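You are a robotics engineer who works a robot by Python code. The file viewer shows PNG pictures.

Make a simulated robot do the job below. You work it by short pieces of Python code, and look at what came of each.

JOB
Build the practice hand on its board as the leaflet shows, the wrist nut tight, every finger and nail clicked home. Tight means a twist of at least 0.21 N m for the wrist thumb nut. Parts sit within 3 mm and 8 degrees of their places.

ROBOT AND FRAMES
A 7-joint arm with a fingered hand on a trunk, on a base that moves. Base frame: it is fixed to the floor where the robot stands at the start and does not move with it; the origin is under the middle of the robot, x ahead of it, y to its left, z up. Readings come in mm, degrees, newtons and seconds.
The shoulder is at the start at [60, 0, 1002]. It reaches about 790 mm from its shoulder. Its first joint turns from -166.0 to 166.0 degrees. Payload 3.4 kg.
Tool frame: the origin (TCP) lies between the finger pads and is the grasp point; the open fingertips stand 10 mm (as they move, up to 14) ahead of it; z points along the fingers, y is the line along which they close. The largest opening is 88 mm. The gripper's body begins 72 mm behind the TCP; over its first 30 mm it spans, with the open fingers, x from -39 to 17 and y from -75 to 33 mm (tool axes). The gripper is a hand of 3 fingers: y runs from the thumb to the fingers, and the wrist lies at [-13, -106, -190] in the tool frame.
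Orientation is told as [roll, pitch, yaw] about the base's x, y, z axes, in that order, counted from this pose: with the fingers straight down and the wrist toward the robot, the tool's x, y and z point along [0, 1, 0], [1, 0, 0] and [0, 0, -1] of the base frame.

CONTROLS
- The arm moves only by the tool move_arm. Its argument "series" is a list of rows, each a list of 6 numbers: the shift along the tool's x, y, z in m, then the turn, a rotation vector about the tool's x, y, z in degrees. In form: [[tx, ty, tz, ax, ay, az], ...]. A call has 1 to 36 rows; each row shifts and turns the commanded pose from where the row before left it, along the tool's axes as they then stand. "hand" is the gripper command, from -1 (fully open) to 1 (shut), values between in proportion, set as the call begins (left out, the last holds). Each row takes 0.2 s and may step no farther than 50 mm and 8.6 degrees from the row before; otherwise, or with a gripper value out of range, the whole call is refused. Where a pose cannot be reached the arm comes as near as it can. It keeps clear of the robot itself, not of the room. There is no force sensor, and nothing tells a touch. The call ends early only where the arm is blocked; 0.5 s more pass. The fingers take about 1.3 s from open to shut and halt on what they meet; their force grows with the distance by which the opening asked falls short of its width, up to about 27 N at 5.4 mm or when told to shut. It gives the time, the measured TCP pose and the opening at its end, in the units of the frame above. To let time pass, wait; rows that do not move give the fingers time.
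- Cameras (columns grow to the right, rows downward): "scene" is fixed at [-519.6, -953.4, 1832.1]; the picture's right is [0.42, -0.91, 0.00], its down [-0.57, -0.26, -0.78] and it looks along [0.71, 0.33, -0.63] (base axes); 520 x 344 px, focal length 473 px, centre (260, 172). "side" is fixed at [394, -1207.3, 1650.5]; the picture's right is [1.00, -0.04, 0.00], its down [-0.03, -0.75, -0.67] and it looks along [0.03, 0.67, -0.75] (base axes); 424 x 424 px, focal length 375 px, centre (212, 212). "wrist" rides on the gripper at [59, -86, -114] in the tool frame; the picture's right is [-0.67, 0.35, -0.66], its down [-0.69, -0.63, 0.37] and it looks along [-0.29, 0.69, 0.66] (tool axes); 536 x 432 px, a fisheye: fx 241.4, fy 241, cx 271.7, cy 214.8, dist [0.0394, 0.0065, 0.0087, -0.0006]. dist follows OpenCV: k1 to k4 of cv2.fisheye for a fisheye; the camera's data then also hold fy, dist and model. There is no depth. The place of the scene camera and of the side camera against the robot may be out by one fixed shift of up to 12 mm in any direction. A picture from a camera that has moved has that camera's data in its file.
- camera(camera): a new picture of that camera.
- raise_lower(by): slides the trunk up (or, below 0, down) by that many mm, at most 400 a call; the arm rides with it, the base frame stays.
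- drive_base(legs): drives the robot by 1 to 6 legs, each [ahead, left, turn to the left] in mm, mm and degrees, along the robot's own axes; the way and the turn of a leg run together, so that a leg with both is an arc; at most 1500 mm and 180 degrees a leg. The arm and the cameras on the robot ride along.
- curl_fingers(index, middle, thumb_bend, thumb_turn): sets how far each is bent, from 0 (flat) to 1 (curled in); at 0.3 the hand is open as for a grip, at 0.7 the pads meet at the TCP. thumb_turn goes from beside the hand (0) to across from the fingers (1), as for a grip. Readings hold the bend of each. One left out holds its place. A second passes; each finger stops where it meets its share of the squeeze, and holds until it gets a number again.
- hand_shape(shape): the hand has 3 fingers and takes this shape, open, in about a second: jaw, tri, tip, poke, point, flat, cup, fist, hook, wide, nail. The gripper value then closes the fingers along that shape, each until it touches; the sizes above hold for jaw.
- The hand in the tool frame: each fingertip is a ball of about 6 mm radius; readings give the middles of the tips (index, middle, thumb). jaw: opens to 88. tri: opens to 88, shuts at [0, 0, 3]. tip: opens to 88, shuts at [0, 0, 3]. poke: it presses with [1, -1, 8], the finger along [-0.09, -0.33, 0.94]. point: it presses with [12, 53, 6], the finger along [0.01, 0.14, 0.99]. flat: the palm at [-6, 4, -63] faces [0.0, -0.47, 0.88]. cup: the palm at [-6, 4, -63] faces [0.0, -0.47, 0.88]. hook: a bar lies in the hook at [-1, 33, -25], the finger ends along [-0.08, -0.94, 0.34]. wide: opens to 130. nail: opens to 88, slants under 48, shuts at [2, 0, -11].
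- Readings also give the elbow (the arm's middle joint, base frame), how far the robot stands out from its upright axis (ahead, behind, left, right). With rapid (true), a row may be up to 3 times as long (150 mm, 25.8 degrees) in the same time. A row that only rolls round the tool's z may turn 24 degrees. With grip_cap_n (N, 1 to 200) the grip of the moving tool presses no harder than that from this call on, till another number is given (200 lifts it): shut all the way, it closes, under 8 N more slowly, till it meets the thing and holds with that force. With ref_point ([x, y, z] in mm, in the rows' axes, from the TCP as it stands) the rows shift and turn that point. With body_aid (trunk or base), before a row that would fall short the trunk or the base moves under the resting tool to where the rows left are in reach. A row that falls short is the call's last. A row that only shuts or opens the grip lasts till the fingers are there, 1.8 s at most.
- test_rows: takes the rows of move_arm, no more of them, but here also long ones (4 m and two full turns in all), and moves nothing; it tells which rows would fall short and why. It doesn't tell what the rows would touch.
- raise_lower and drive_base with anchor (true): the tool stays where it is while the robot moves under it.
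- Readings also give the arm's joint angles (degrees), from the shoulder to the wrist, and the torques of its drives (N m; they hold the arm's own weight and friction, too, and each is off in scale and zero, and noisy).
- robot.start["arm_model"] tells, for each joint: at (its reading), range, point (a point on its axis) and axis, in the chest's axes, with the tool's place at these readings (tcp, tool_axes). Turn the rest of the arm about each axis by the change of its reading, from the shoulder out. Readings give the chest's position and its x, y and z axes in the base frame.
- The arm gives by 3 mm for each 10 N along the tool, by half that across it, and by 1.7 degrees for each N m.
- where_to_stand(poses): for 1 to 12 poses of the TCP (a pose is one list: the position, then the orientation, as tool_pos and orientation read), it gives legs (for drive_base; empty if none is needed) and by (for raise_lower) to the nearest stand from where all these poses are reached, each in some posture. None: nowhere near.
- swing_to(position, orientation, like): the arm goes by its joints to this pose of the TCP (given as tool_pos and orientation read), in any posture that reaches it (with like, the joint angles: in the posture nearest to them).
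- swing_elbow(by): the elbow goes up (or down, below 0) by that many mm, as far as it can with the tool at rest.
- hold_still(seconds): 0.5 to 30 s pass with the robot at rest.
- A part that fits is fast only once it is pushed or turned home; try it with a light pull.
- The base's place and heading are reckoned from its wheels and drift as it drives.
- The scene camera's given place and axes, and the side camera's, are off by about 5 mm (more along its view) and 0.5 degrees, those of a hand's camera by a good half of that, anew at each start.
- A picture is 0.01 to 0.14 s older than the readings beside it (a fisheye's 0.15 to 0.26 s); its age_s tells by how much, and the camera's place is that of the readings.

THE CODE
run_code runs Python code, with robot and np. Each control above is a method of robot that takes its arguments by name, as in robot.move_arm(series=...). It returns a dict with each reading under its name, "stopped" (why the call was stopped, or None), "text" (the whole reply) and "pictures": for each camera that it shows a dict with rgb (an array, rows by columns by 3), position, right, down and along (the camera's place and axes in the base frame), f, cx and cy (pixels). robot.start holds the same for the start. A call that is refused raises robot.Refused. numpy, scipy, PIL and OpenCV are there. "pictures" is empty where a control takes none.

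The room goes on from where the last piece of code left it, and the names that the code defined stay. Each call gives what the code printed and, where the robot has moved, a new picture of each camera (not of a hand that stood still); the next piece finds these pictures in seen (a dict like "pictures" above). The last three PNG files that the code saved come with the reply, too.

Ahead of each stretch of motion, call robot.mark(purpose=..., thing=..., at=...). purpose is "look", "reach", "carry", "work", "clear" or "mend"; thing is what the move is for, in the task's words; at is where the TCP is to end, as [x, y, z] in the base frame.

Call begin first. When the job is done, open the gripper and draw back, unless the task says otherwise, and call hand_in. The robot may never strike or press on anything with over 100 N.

Request:
begin()

```text
The code runs in /workdir/runs/start0.
time_s: 0.0
tool_pos: [187.9, -357.2, 1053.5]
orientation: [0.1, 0.0, 0.0]
width: 87.2
shape: jaw
bend: [0.3, 0.3, 0.3, 0.97]
fingertips: [[4.7, 48.9, 1.8], [-8.7, 49.9, 3.0], [-0.5, -50.5, 0.4]]
joint angles: [73.3, 5.3, -14.0, 93.7, 38.7, 81.4, -93.3]
joint torques: [-0.31, -6.28, 0.21, -5.22, 0.44, 0.01, 0.03]
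elbow: [68.3, -59.2, 1259.9]
trunk travel left (down, up): [-475.0, 115.0]
robot x, y, heading: [-2.0, -1.1, 0.0]
stands out: [271.0, 265.0, 274.0, 406.0]
chest position: [-0.4, -0.4, 1002.3]
chest axes: [[1.0, 0.0, 0.0008], [0.0, 1.0, 0.0], [-0.0008, 0.0, 1.0]]
at 0 s; pictures: scene, wrist, side
```

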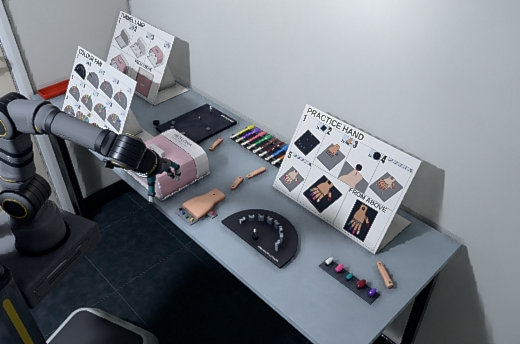

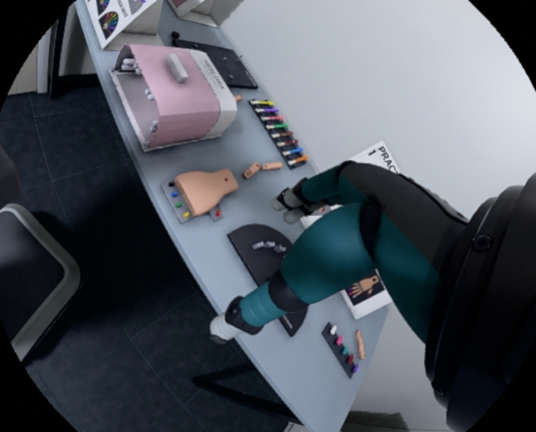

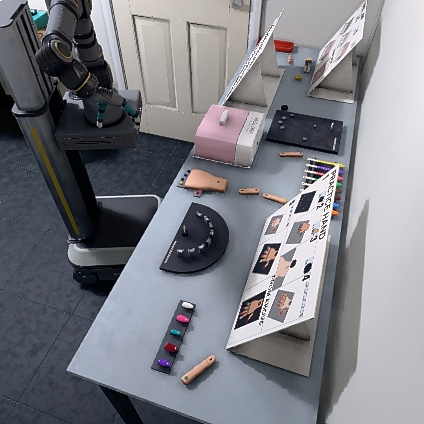

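```python
import cv2, os, json
from PIL import Image
print(robot.start.keys())
P=robot.start['pictures']
for k,v in P.items():
    print(k,{a:(b if a!='rgb' else b.shape) for a,b in v.items()})
print(robot.start['arm_model'])
def crop(img,x0,y0,x1,y1,s,name):
    im=Image.fromarray(img[y0:y1,x0:x1]).resize(((x1-x0)*s,(y1-y0)*s),Image.LANCZOS)
    im.save(name)
crop(P['scene']['rgb'],260,90,440,270,6,'a.png')
crop(P['scene']['rgb'],140,90,420,320,4,'b.png')
crop(P['side']['rgb'],140,90,360,400,4,'c.png')
print(os.getcwd(),os.listdir('.'))
```

```text
dict_keys(['stopped', 'text', 'time_s', 'tool_pos', 'orientation', 'width', 'shape', 'bend', 'fingertips', 'joint angles', 'joint torques', 'elbow', 'trunk travel left (down, up)', 'robot x, y, heading', 'stands out', 'chest position', 'chest axes', 'pictures', 'arm_model'])
scene {'position': array([-519.6, -953.4, 1832.1]), 'right': array([ 0.4222, -0.9065,  0.    ]), 'down': array([-0.5669, -0.264 , -0.7803]), 'along': array([ 0.7073,  0.3294, -0.6254]), 'f': 472.6, 'cx': 260.0, 'cy': 172.0, 'age_s': 0.102, 'rgb': (344, 520, 3)}
wrist {'position': array([ 101.2, -297.4, 1168.5]), 'right': array([ 0.3493, -0.6702,  0.6549]), 'down': array([-0.629 , -0.6858, -0.3663]), 'along': array([ 0.6945, -0.2841, -0.6611]), 'f': 241.4, 'cx': 271.7, 'cy': 214.8, 'fy': 241.0, 'dist': array([ 0.0394,  0.0065,  0.0087, -0.0006]), 'model': 'fisheye', 'age_s': 0.253, 'rgb': (432, 536, 3)}
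side {'position': array([  394. , -1207.3,  1650.5]), 'right': array([ 0.9991, -0.042 ,  0.    ]), 'down': array([-0.0313, -0.7451, -0.6662]), 'along': array([ 0.028 ,  0.6656, -0.7458]), 'f': 374.8, 'cx': 212.0, 'cy': 212.0, 'age_s': 0.098, 'rgb': (424, 424, 3)}
{'at': [73.34, 5.33, -13.98, 93.68, 38.73, 81.42, -93.34], 'range': [[-164.0, 164.0], [-84.0, 118.0], [-147.0, 147.0], [2.0, 147.0], [-164.0, 164.0], [-115.0, 115.0], [-172.0, 172.0]], 'point': [[60.7, 0.0, -153.2], [60.8, 0.0, 0.3], [63.0, -6.9, 78.1], [69.6, -57.2, 256.5], [74.9, -160.6, 275.0], [84.2, -369.1, 242.5], [126.2, -369.1, 186.5]], 'axis': [[-0.0008, 0.0, -1.0], [0.958, 0.2867, -0.0008], [0.0275, -0.089, 0.9957], [0.9986, 0.0478, -0.0233], [0.0437, -0.9871, -0.1539], [0.798, -0.0582, 0.5999], [0.6009, 0.0001, -0.7993]], 'slides': [False, False, False, False, False, False, False], 'tcp': [189.8, -356.4, 52.6], 'tool_axes': [[-0.0001, 1.0, 0.0], [1.0, 0.0001, -0.0011], [-0.0011, 0.0, -1.0]]}
/workdir/runs/start0 ['now.json', '.link', '.new', 'a.png', '.mark', 'c.png', '.shown', 'printed.txt', 'pics', 'b.png']
at 0 s; pictures: a.png, b.png, c.png
```

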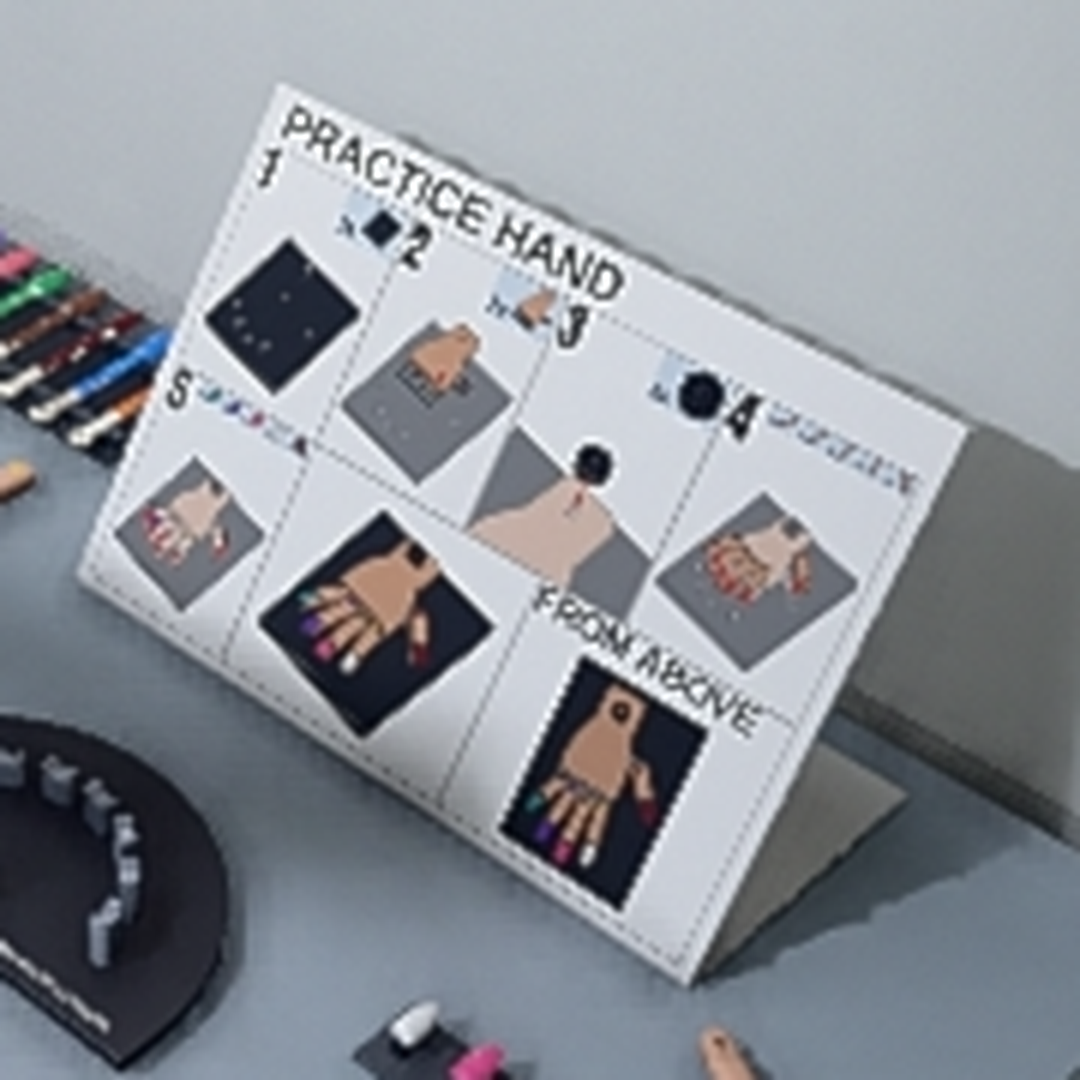

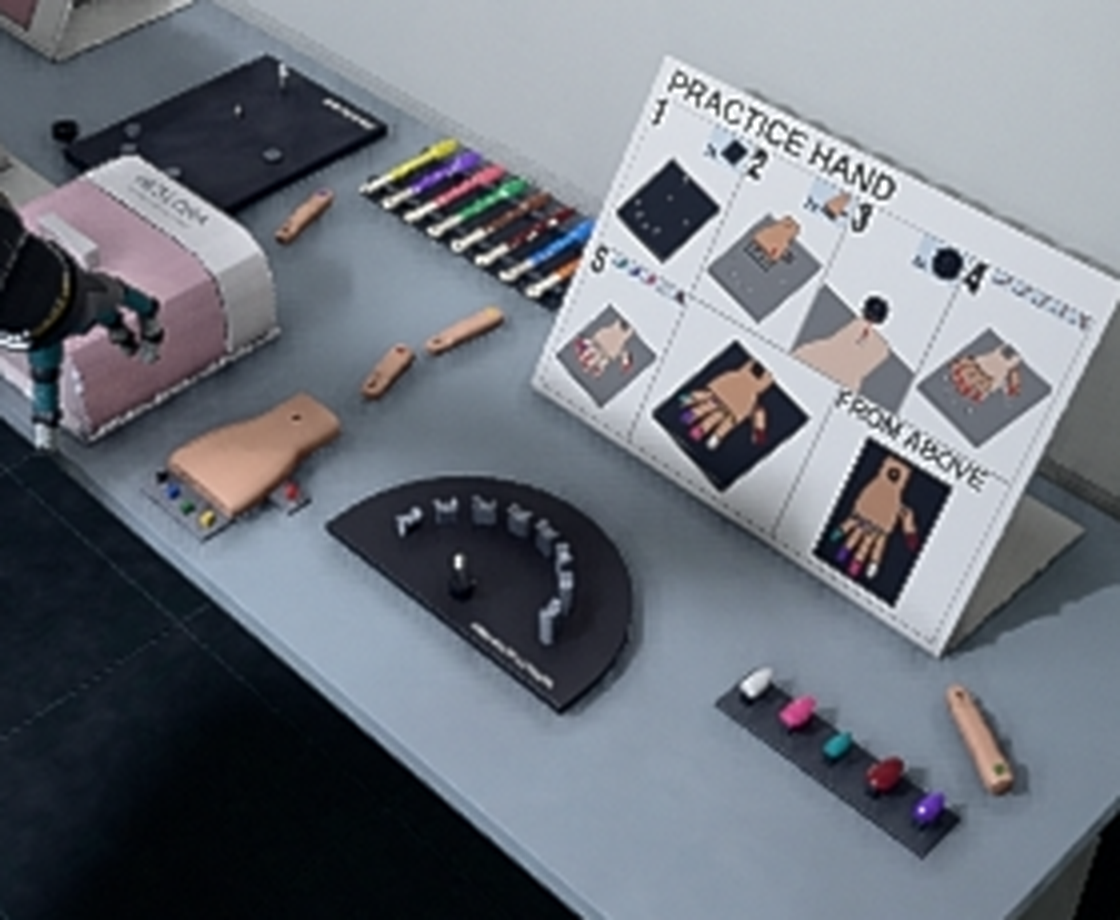

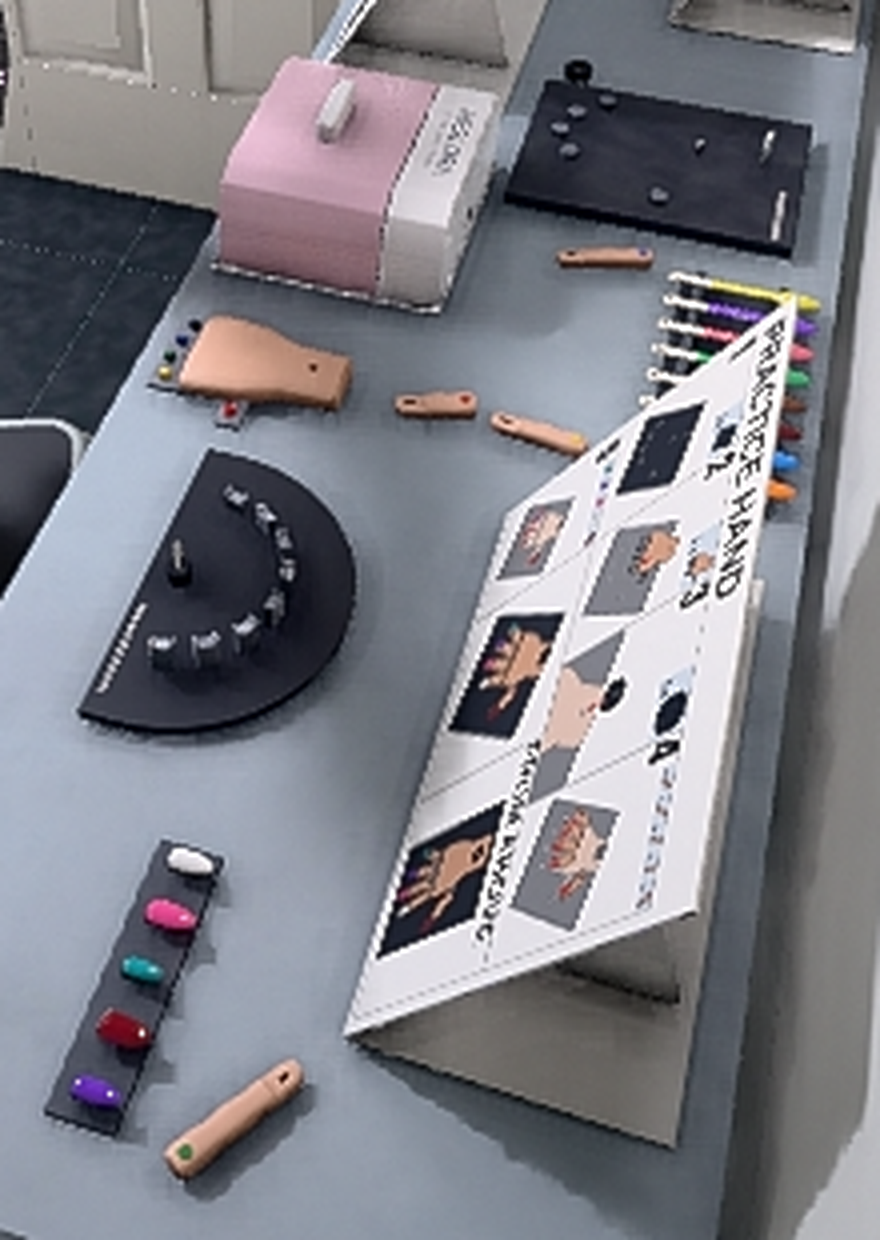

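```python
crop(P['side']['rgb'],240,20,380,180,7,'a.png')
crop(P['scene']['rgb'],50,0,260,180,5,'b.png')
crop(P['wrist']['rgb'],70,0,400,240,4,'c.png')
r=robot.camera(camera='side')
print(r.keys()); print(np.abs(r['pictures']['side']['rgb'].astype(int)-P['side']['rgb']).mean())
```

```text
dict_keys(['stopped', 'text', 'taken', 'pictures'])
0.7993020944582888
at 0 s; pictures: a.png, b.png, c.png
```

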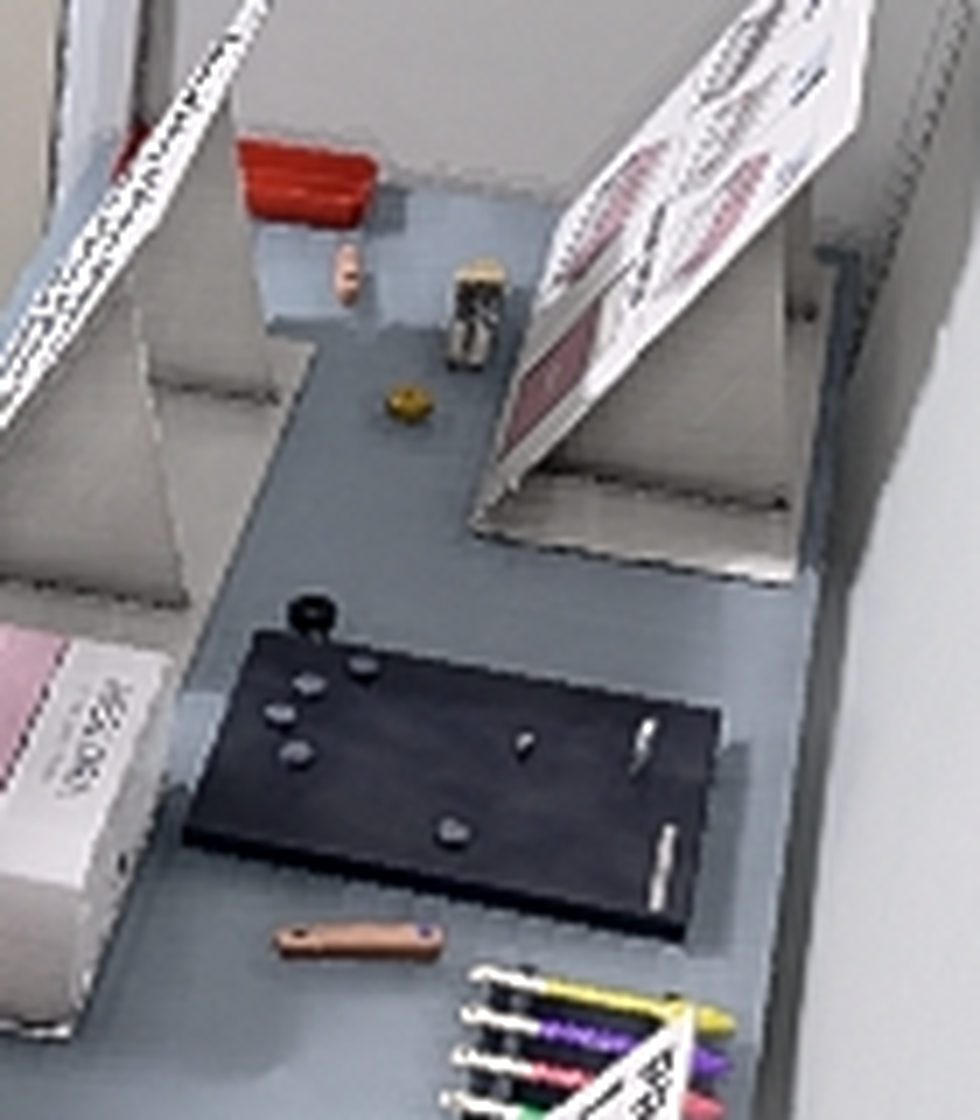

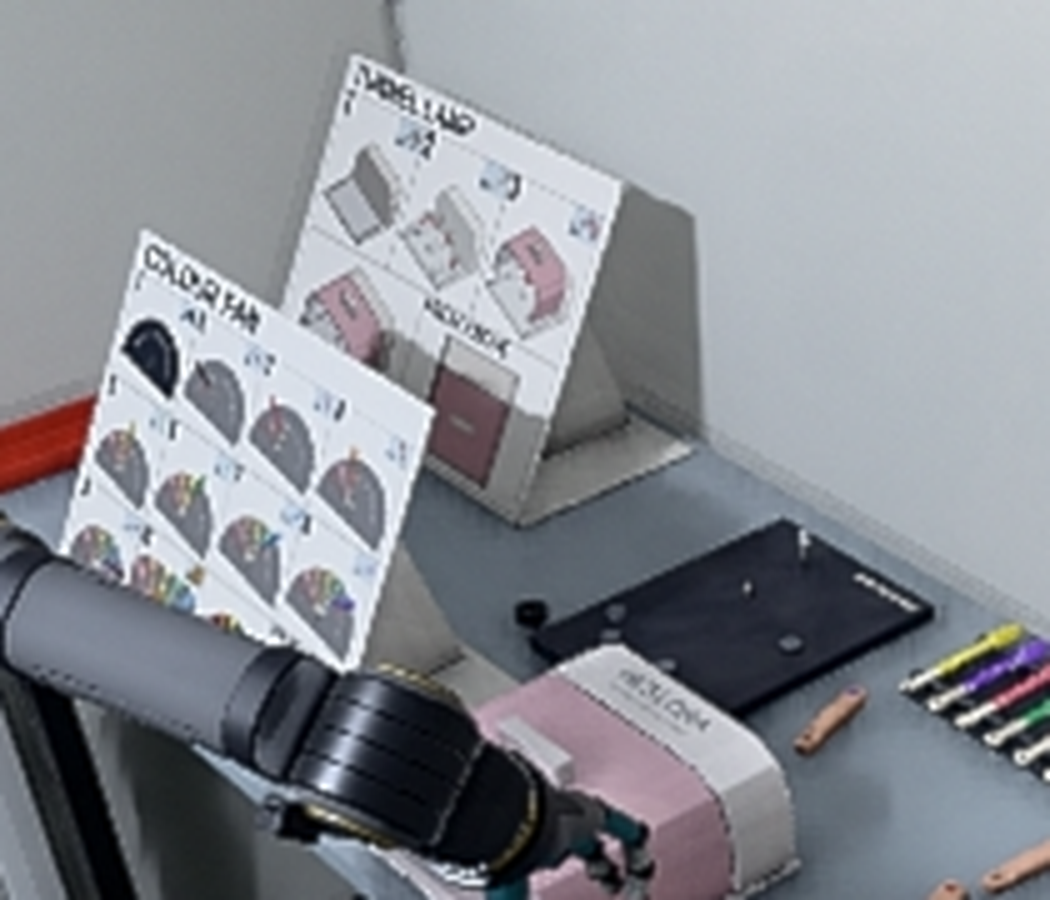

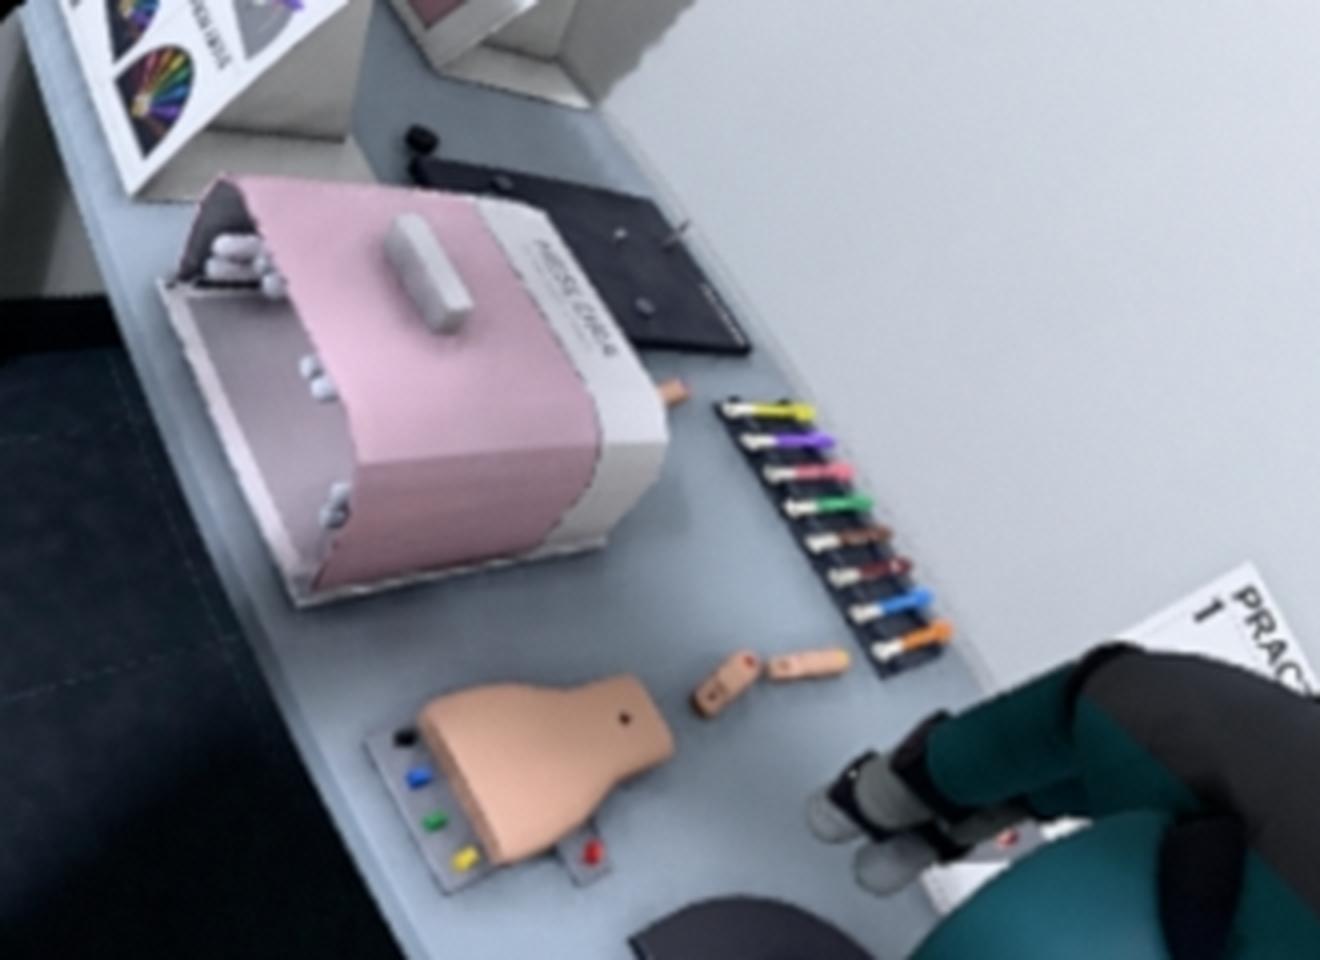

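```python
lib = r'''
import numpy as np, cv2
from PIL import Image, ImageDraw
from scipy.spatial.transform import Rotation as Rot
from scipy.optimize import least_squares
np.set_printoptions(precision=2,suppress=True,linewidth=160)
def camR(c): return np.array([c['right'],c['down'],c['along']],float).T
def ray(c,u,v):
    if c.get('model')=='fisheye':
        x=(u-c['cx'])/c['f']; y=(v-c['cy'])/c['fy']; td=np.hypot(x,y); k=c['dist']; t=td
        for _ in range(20):
            t2=t*t; f=t*(1+k[0]*t2+k[1]*t2**2+k[2]*t2**3+k[3]*t2**4)-td
            t-=f/(1+3*k[0]*t2+5*k[1]*t2**2+7*k[2]*t2**3+9*k[3]*t2**4)
        s=np.sin(t)/max(td,1e-9); d=np.array([x*s,y*s,np.cos(t)])
    else:
        d=np.array([(u-c['cx'])/c['f'],(v-c['cy'])/c['f'],1.0])
    d=camR(c)@d
    return np.array(c['position'],float), d/np.linalg.norm(d)
def proj(c,p):
    p=np.asarray(p,float); q=(p-np.array(c['position']))@camR(c)
    if c.get('model')=='fisheye':
        r=np.hypot(q[...,0],q[...,1]); t=np.arctan2(r,q[...,2]); k=c['dist']; t2=t*t
        td=t*(1+k[0]*t2+k[1]*t2**2+k[2]*t2**3+k[3]*t2**4); s=td/np.maximum(r,1e-9)
        return np.stack([c['cx']+c['f']*q[...,0]*s,c['cy']+c['fy']*q[...,1]*s],-1)
    return np.stack([c['cx']+c['f']*q[...,0]/q[...,2],c['cy']+c['f']*q[...,1]/q[...,2]],-1)
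def onz(c,u,v,z):
    o,d=ray(c,u,v); return o+d*(z-o[2])/d[2]
def tri(obs):
    A=np.zeros((3,3));b=np.zeros(3);rs=[]
    for c,u,v in obs:
        o,d=ray(c,u,v);M=np.eye(3)-np.outer(d,d);A+=M;b+=M@o;rs.append((o,M))
    p=np.linalg.solve(A,b)
    return p,np.array([np.linalg.norm(M@(p-o)) for o,M in rs])
def crop(img,x0,y0,x1,y1,s,name,pts=None,gamma=1.0,grid=0):
    x0,y0,x1,y1=[int(a) for a in (x0,y0,x1,y1)]
    a=img.astype(np.float32)
    if gamma!=1: a=255*(a/255)**gamma
    im=Image.fromarray(a.clip(0,255).astype(np.uint8)).crop((x0,y0,x1,y1)).resize(((x1-x0)*s,(y1-y0)*s),Image.BICUBIC)
    d=ImageDraw.Draw(im)
    if grid:
        for x in range((x0//grid+1)*grid,x1,grid):
            X=(x-x0+.5)*s; d.line([X,0,X,8],fill=(255,255,0)); d.text((X+2,8),str(x),fill=(255,255,0))
        for y in range((y0//grid+1)*grid,y1,grid):
            Y=(y-y0+.5)*s; d.line([0,Y,8,Y],fill=(255,255,0)); d.text((10,Y-5),str(y),fill=(255,255,0))
    if pts is not None:
        for p in np.asarray(pts).reshape(-1,2):
            X=(p[0]-x0+.5)*s;Y=(p[1]-y0+.5)*s
            d.ellipse([X-1.5,Y-1.5,X+1.5,Y+1.5],fill=(0,255,0))
    if name: im.save(name)
    return im
def ortho(c,xc,yc,z,hw,hh,ppm,name=None,gamma=1.0,grid=10,pts=None,img=None):
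    """top view: picture up = +x, picture left = +y"""
    W=int(2*hw*ppm);H=int(2*hh*ppm)
    ys=yc+hw-(np.arange(W)+.5)/ppm; xs=xc+hh-(np.arange(H)+.5)/ppm
    Y,X=np.meshgrid(ys,xs); uv=proj(c,np.stack([X,Y,np.full_like(X,z)],-1)).astype(np.float32)
    a=cv2.remap((c['rgb'] if img is None else img).astype(np.float32),uv[...,0],uv[...,1],cv2.INTER_CUBIC).clip(0,255)
    if gamma!=1: a=255*(a/255)**gamma
    im=Image.fromarray(a.astype(np.uint8)); d=ImageDraw.Draw(im)
    if grid:
        for y in np.arange(np.ceil((yc-hw)/grid)*grid,yc+hw,grid):
            U=(yc+hw-y)*ppm; d.line([U,0,U,8],fill=(255,255,0)); d.text((U+2,8),'%d'%y,fill=(255,255,0))
            for x in np.arange(np.ceil((xc-hh)/grid)*grid,xc+hh,grid):
                V=(xc+hh-x)*ppm; d.ellipse([U-.8,V-.8,U+.8,V+.8],fill=(255,255,0))
        for x in np.arange(np.ceil((xc-hh)/grid)*grid,xc+hh,grid):
            V=(xc+hh-x)*ppm; d.line([0,V,8,V],fill=(255,255,0)); d.text((10,V-5),'%d'%x,fill=(255,255,0))
    if pts is not None:
        for p in pts:
            U=(yc+hw-p[1])*ppm;V=(xc+hh-p[0])*ppm; d.ellipse([U-2,V-2,U+2,V+2],fill=(0,255,0))
    if name: im.save(name)
    return im
def hcat(ims,name):
    W=sum(i.width for i in ims)+5*(len(ims)-1);H=max(i.height for i in ims);o=Image.new('RGB',(W,H));x=0
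    for i in ims:o.paste(i,(x,0));x+=i.width+5
    if name:o.save(name)
    return o
def vcat(ims,name):
    H=sum(i.height for i in ims)+5*(len(ims)-1);W=max(i.width for i in ims);o=Image.new('RGB',(W,H));y=0
    for i in ims:o.paste(i,(0,y));y+=i.height+5
    if name:o.save(name)
    return o
R0=np.array([[0,1,0],[1,0,0],[0,0,-1.]]).T
def o2R(o): return Rot.from_euler('xyz',o,degrees=True).as_matrix()@R0
def R2o(R): return Rot.from_matrix(R@R0.T).as_euler('xyz',degrees=True)
'''
open('lib.py','w').write(lib); exec(lib)
def shot(cam,n=6):
    ps=[robot.camera(camera=cam)['pictures'][cam] for _ in range(n)]
    c=dict(ps[-1]); c['rgb']=np.mean([p['rgb'].astype(np.float32) for p in ps],0); return c
S0=shot('scene');D0=shot('side');W0=shot('wrist')
def sb(X,Y): return (140+X/4-.5,90+Y/4-.5)
def wb(X,Y): return (70+X/4-.5,Y/4-.5)
pts={'palmhole':(sb(297,417),sb(313,367),wb(625,719)),
'yellowpin':(sb(208,519),sb(165,372),wb(466,857)),
'redpin':(sb(292,490),sb(231,410),wb(594,851)),
'thumbdot':(sb(400,350),sb(465,398),wb(750,661)),
'fancorner':(sb(326,525),sb(212,450),wb(630,940)),
'boardcorner':(sb(386,126),sb(792,246),wb(749,345)),
'boardcorner2':(sb(269,55),sb(811,126),wb(655,198)),
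'bolt top':(sb(282,65),sb(770,133),wb(690,222)),
'pin':(sb(238,108),sb(699,145),wb(620,233)),
'nut':(sb(64,128),sb(578,69),wb(422,138)),
'greendot':(sb(1000,769),sb(185,1152),None),
'white':(sb(756,683),sb(190,860),None),
'purple':(sb(930,808),sb(96,1090),None),
'stripcorner':(sb(922,857),sb(46,1112),None),
'leafcorner':(sb(940,657),sb(345,1035),None),
}
for k,(a,b,w) in pts.items():
    p,e=tri([(S0,*a),(D0,*b)])
    s=f'{k:12s} {p} {e}'
    if w: 
        p,e=tri([(S0,*a),(D0,*b),(W0,*w)]); s+=f'   3: {p} {e}'
    print(s)
```

```text
palmhole     [ 449.53 -339.69  827.96] [2.53 2.53]   3: [ 453.9  -327.43  815.15] [8.8  4.62 6.19]
yellowpin    [ 330.87 -327.52  814.99] [2.06 2.06]   3: [ 333.55 -316.47  804.41] [7.47 4.55 5.76]
redpin       [ 383.72 -372.    816.06] [3.48 3.48]   3: [ 387.45 -360.05  803.27] [8.89 5.7  6.21]
thumbdot     [ 567.74 -372.09  820.65] [2.67 2.67]   3: [ 574.38 -359.56  806.41] [9.07 4.84 5.99]
fancorner    [ 367.96 -409.64  809.29] [2.37 2.37]   3: [ 369.99 -400.18  797.59] [8.35 3.32 6.21]
boardcorner  [ 872.8  -200.98  822.08] [1.26 1.26]   3: [ 888.03 -180.41  802.35] [11.76  5.    7.81]
boardcorner2 [934.41 -33.14 827.81] [1.41 1.41]   3: [949.29 -10.74 809.68] [11.62  4.28  8.08]
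bolt top     [874.73 -85.54 859.73] [2.73 2.73]   3: [886.21 -68.12 844.32] [10.21  4.05  6.9 ]
pin          [820.08 -65.27 834.72] [3.23 3.23]   3: [831.21 -45.95 818.01] [11.44  4.33  7.87]
nut          [735.22  84.17 820.98] [2.61 2.61]   3: [742.38 102.53 806.08] [11.02  2.67  8.79]
greendot     [ 350.1  -931.48  815.39] [3.17 3.17]
white        [ 352.25 -759.83  815.36] [2.71 2.71]
purple       [ 300.67 -896.62  814.03] [2.6 2.6]
stripcorner  [ 271.97 -901.53  799.46] [3.27 3.27]
leafcorner   [ 440.28 -868.66  804.88] [2.06 2.06]
at 0 s; pictures: none, as the robot has not moved
```

```python
a=ortho(D0,600,-200,800,850,450,0.9,grid=100)
b=ortho(S0,600,-200,800,850,450,0.9,grid=100)
vcat([a,b],'a.png')
src=np.float32([[260+280/6-.5,90+83/6-.5],[260+967/6-.5,90+430/6-.5],[260+692/6-.5,90+986/6-.5],[260+78/6-.5,90+580/6-.5]])
M=cv2.getPerspectiveTransform(src,np.float32([[0,0],[1400,0],[1400,1000],[0,1000]]))
Image.fromarray(cv2.warpPerspective(S0['rgb'],M,(1400,1000),flags=cv2.INTER_CUBIC).clip(0,255).astype(np.uint8)).save('b.png')
src=np.float32([sb(795,298),sb(696,912),sb(345,1035),sb(505,515)])
M=cv2.getPerspectiveTransform(src,np.float32([[0,0],[1400,0],[1400,1000],[0,1000]]))
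Image.fromarray(cv2.warpPerspective(D0['rgb'],M,(1400,1000),flags=cv2.INTER_CUBIC).clip(0,255).astype(np.uint8)).save('c.png')
print(onz(D0,289.5,59,810))
```

```text
[832.78 497.45 810.  ]
at 0 s; pictures: a.png, b.png, c.png
```

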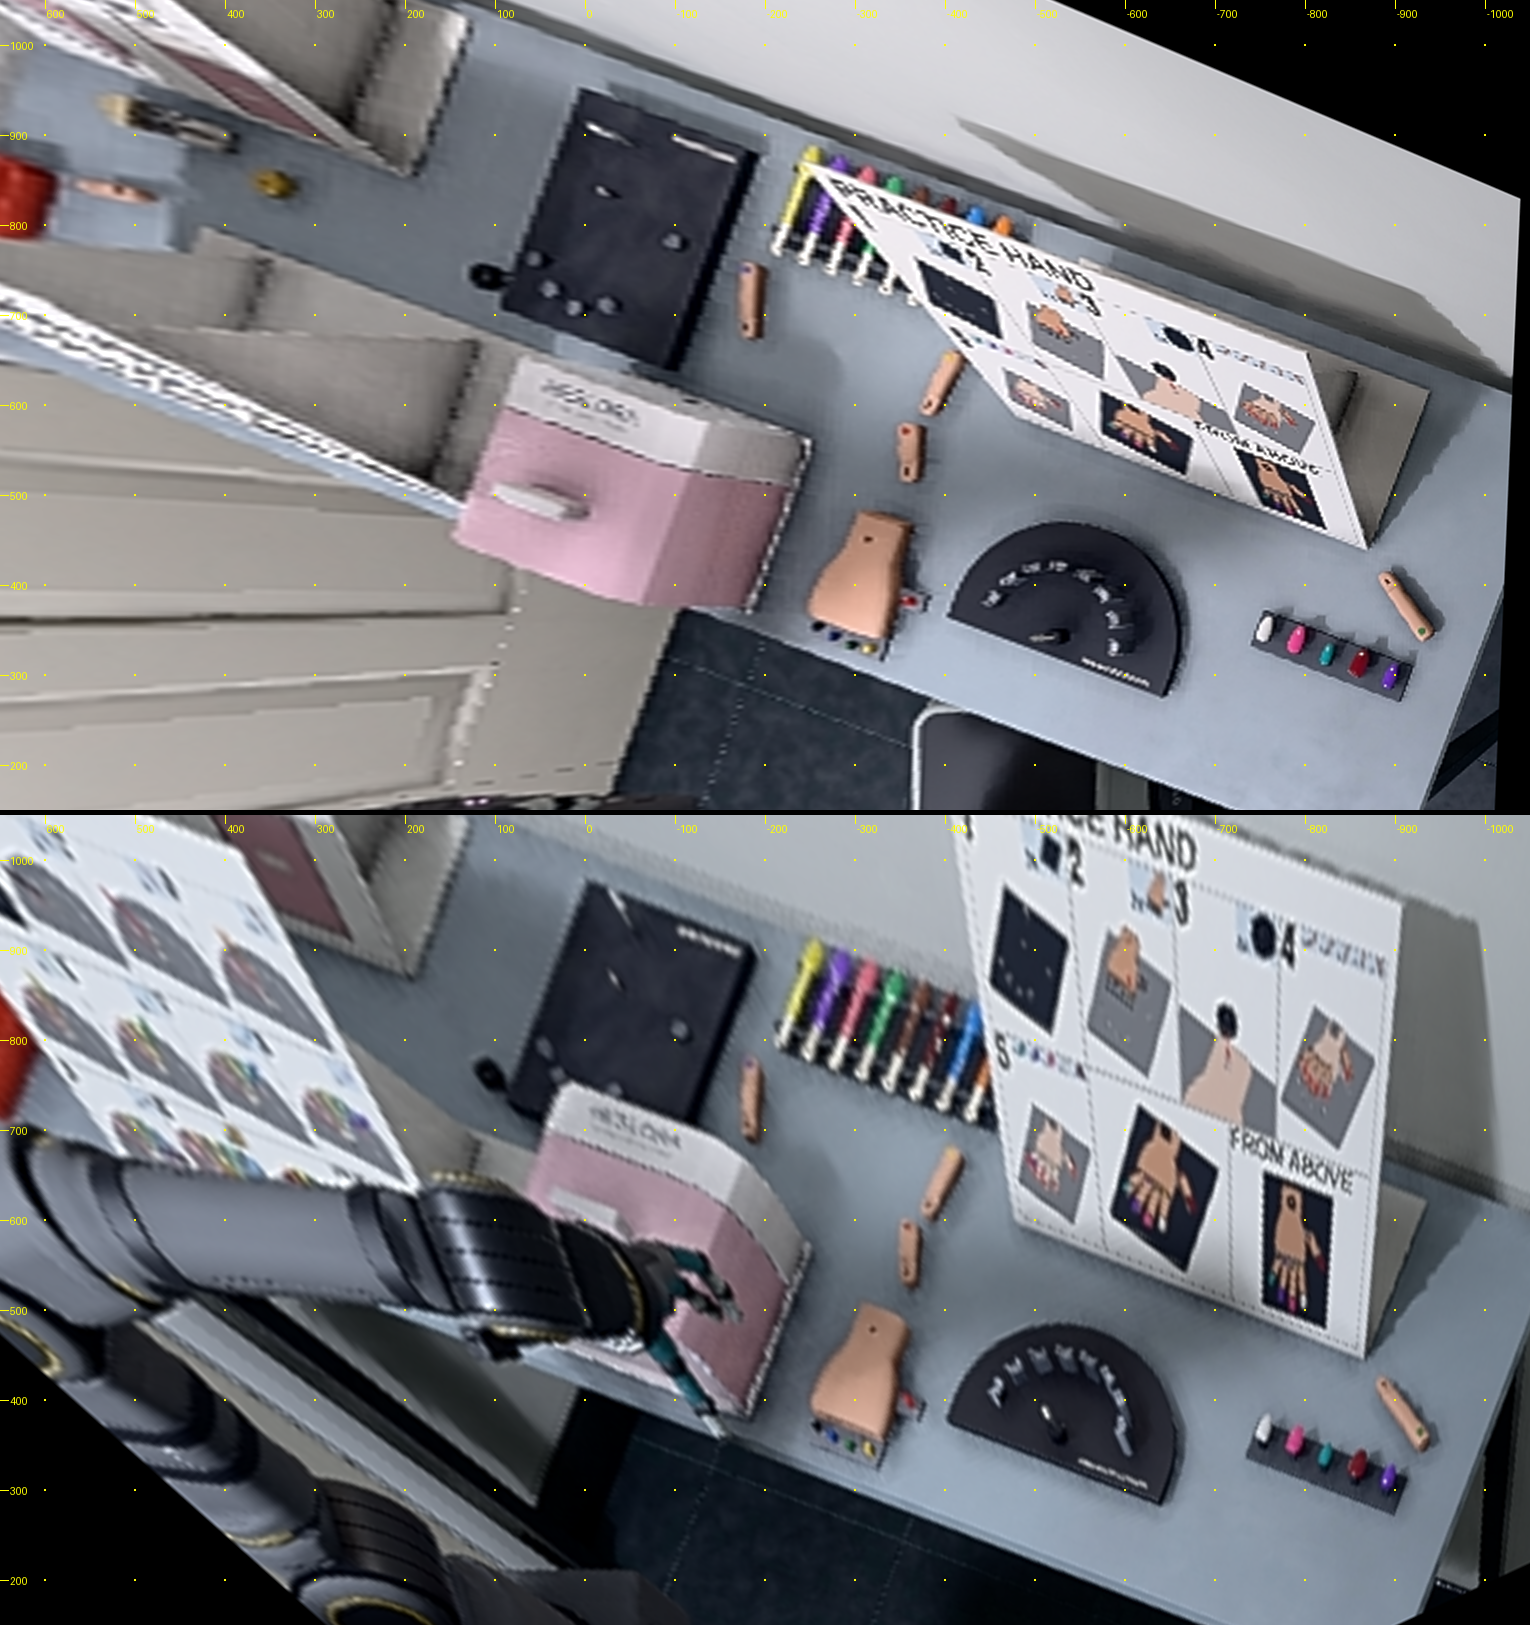

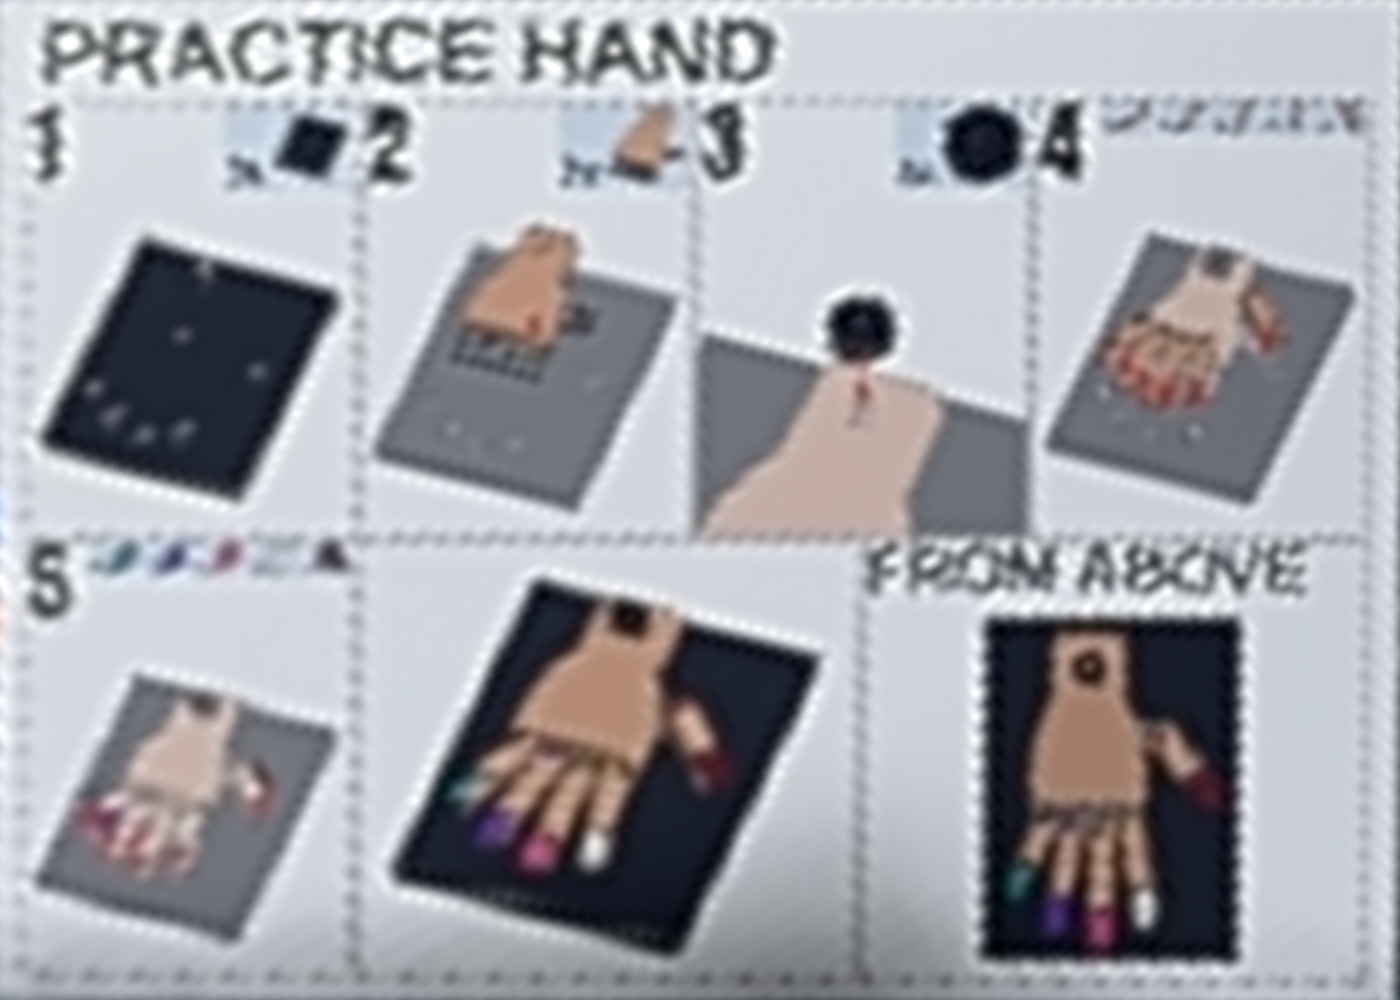

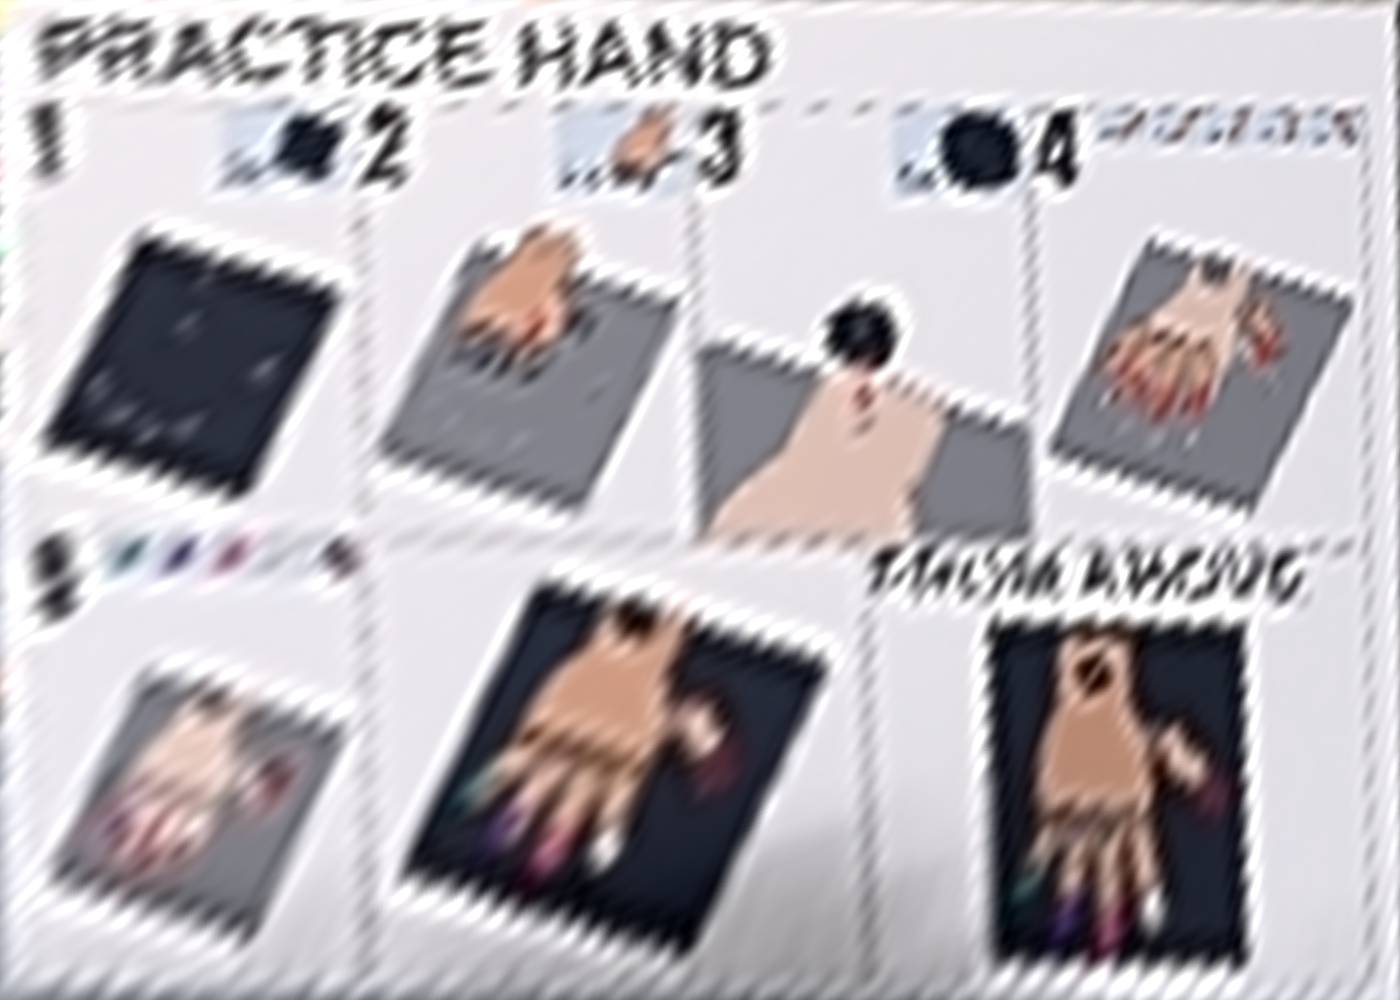

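```python
crop(D0['rgb'],0,0,200,310,5,'a.png',grid=10,gamma=0.7)
crop(S0['rgb'],0,60,220,344,5,'b.png',grid=10,gamma=0.7)
crop(W0['rgb'],190,130,536,432,4,'c.png',grid=10,gamma=0.7)
def sc(X,Y): return (50+X/5-.5,Y/5-.5)
def dc(X,Y): return (240+X/7-.5,20+Y/7-.5)
TH=np.radians(-19.3); U=np.array([np.cos(TH),np.sin(TH),0]);V=np.array([-np.sin(TH),np.cos(TH),0]);Z=np.array([0,0,1.])
def uv(p): return np.array([p@U,p@V,p[2]])
for k,o in {'lamp top right front':[(D0,*sb(222,182)),(W0,*wb(358,462))],
 'lamp top right seam':[(D0,*sb(388,207)),(W0,*wb(603,442)),(S0,*sb(218,305))],
 'lamp top right back':[(D0,*sb(450,216)),(W0,*wb(666,440)),(S0,*sb(275,275))],
 'lamp base right front':[(D0,*sb(212,266)),(W0,*wb(300,603)),(S0,*sb(88,441))],
 'lamp base right back':[(D0,*sb(438,309)),(W0,*wb(605,542)),(S0,*sb(280,335))],
 'lamp handle':[(D0,*sb(332,126)),(W0,*wb(458,310))],
 'lamp top left front':[(D0,*sb(288,60)),(W0,*wb(228,176))],
 'leaflet top left':[(D0,*sb(795,298)),(W0,*wb(1248,563)),(S0,*sb(666,56))],
 'tunnel leaflet corner':[(D0,*dc(472,526)),(W0,*wb(440,72)),(S0,*sc(520,525))],
 'tunnel leaflet back corner':[(D0,*dc(792,582)),(W0,*wb(588,106)),(S0,*sc(693,448))],
 }.items():
    p,e=tri(o);print(k,p,uv(p),e)
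```

```text
lamp top right front [ 380.82 -162.2   876.53] [413.03 -27.22 876.53] [1.43 1.43]
lamp top right seam [ 516.11 -216.66  873.1 ] [558.71 -33.9  873.1 ] [10.3   6.64 16.43]
lamp top right back [ 566.94 -235.67  873.5 ] [612.97 -35.04 873.5 ] [13.01  8.77 19.42]
lamp base right front [ 371.34 -179.35  801.17] [409.74 -46.54 801.17] [3.78 6.85 8.21]
lamp base right back [ 563.79 -246.02  796.98] [613.42 -45.85 796.98] [3.24 5.87 8.18]
lamp handle [ 475.42 -122.    899.77] [489.03  41.99 899.77] [0.77 0.77]
lamp top left front [443.51   9.99 883.55] [415.28 156.02 883.55] [0.82 0.82]
leaflet top left [ 735.34 -526.21 1049.46] [ 867.93 -253.59 1049.46] [5.3  4.66 8.12]
tunnel leaflet corner [855.55 192.98 801.55] [743.68 464.91 801.55] [ 3.19  9.32 11.24]
tunnel leaflet back corner [1038.78  139.31  794.63] [934.35 474.81 794.63] [ 4.7   9.77 13.84]
at 0 s; pictures: a.png, b.png, c.png
```

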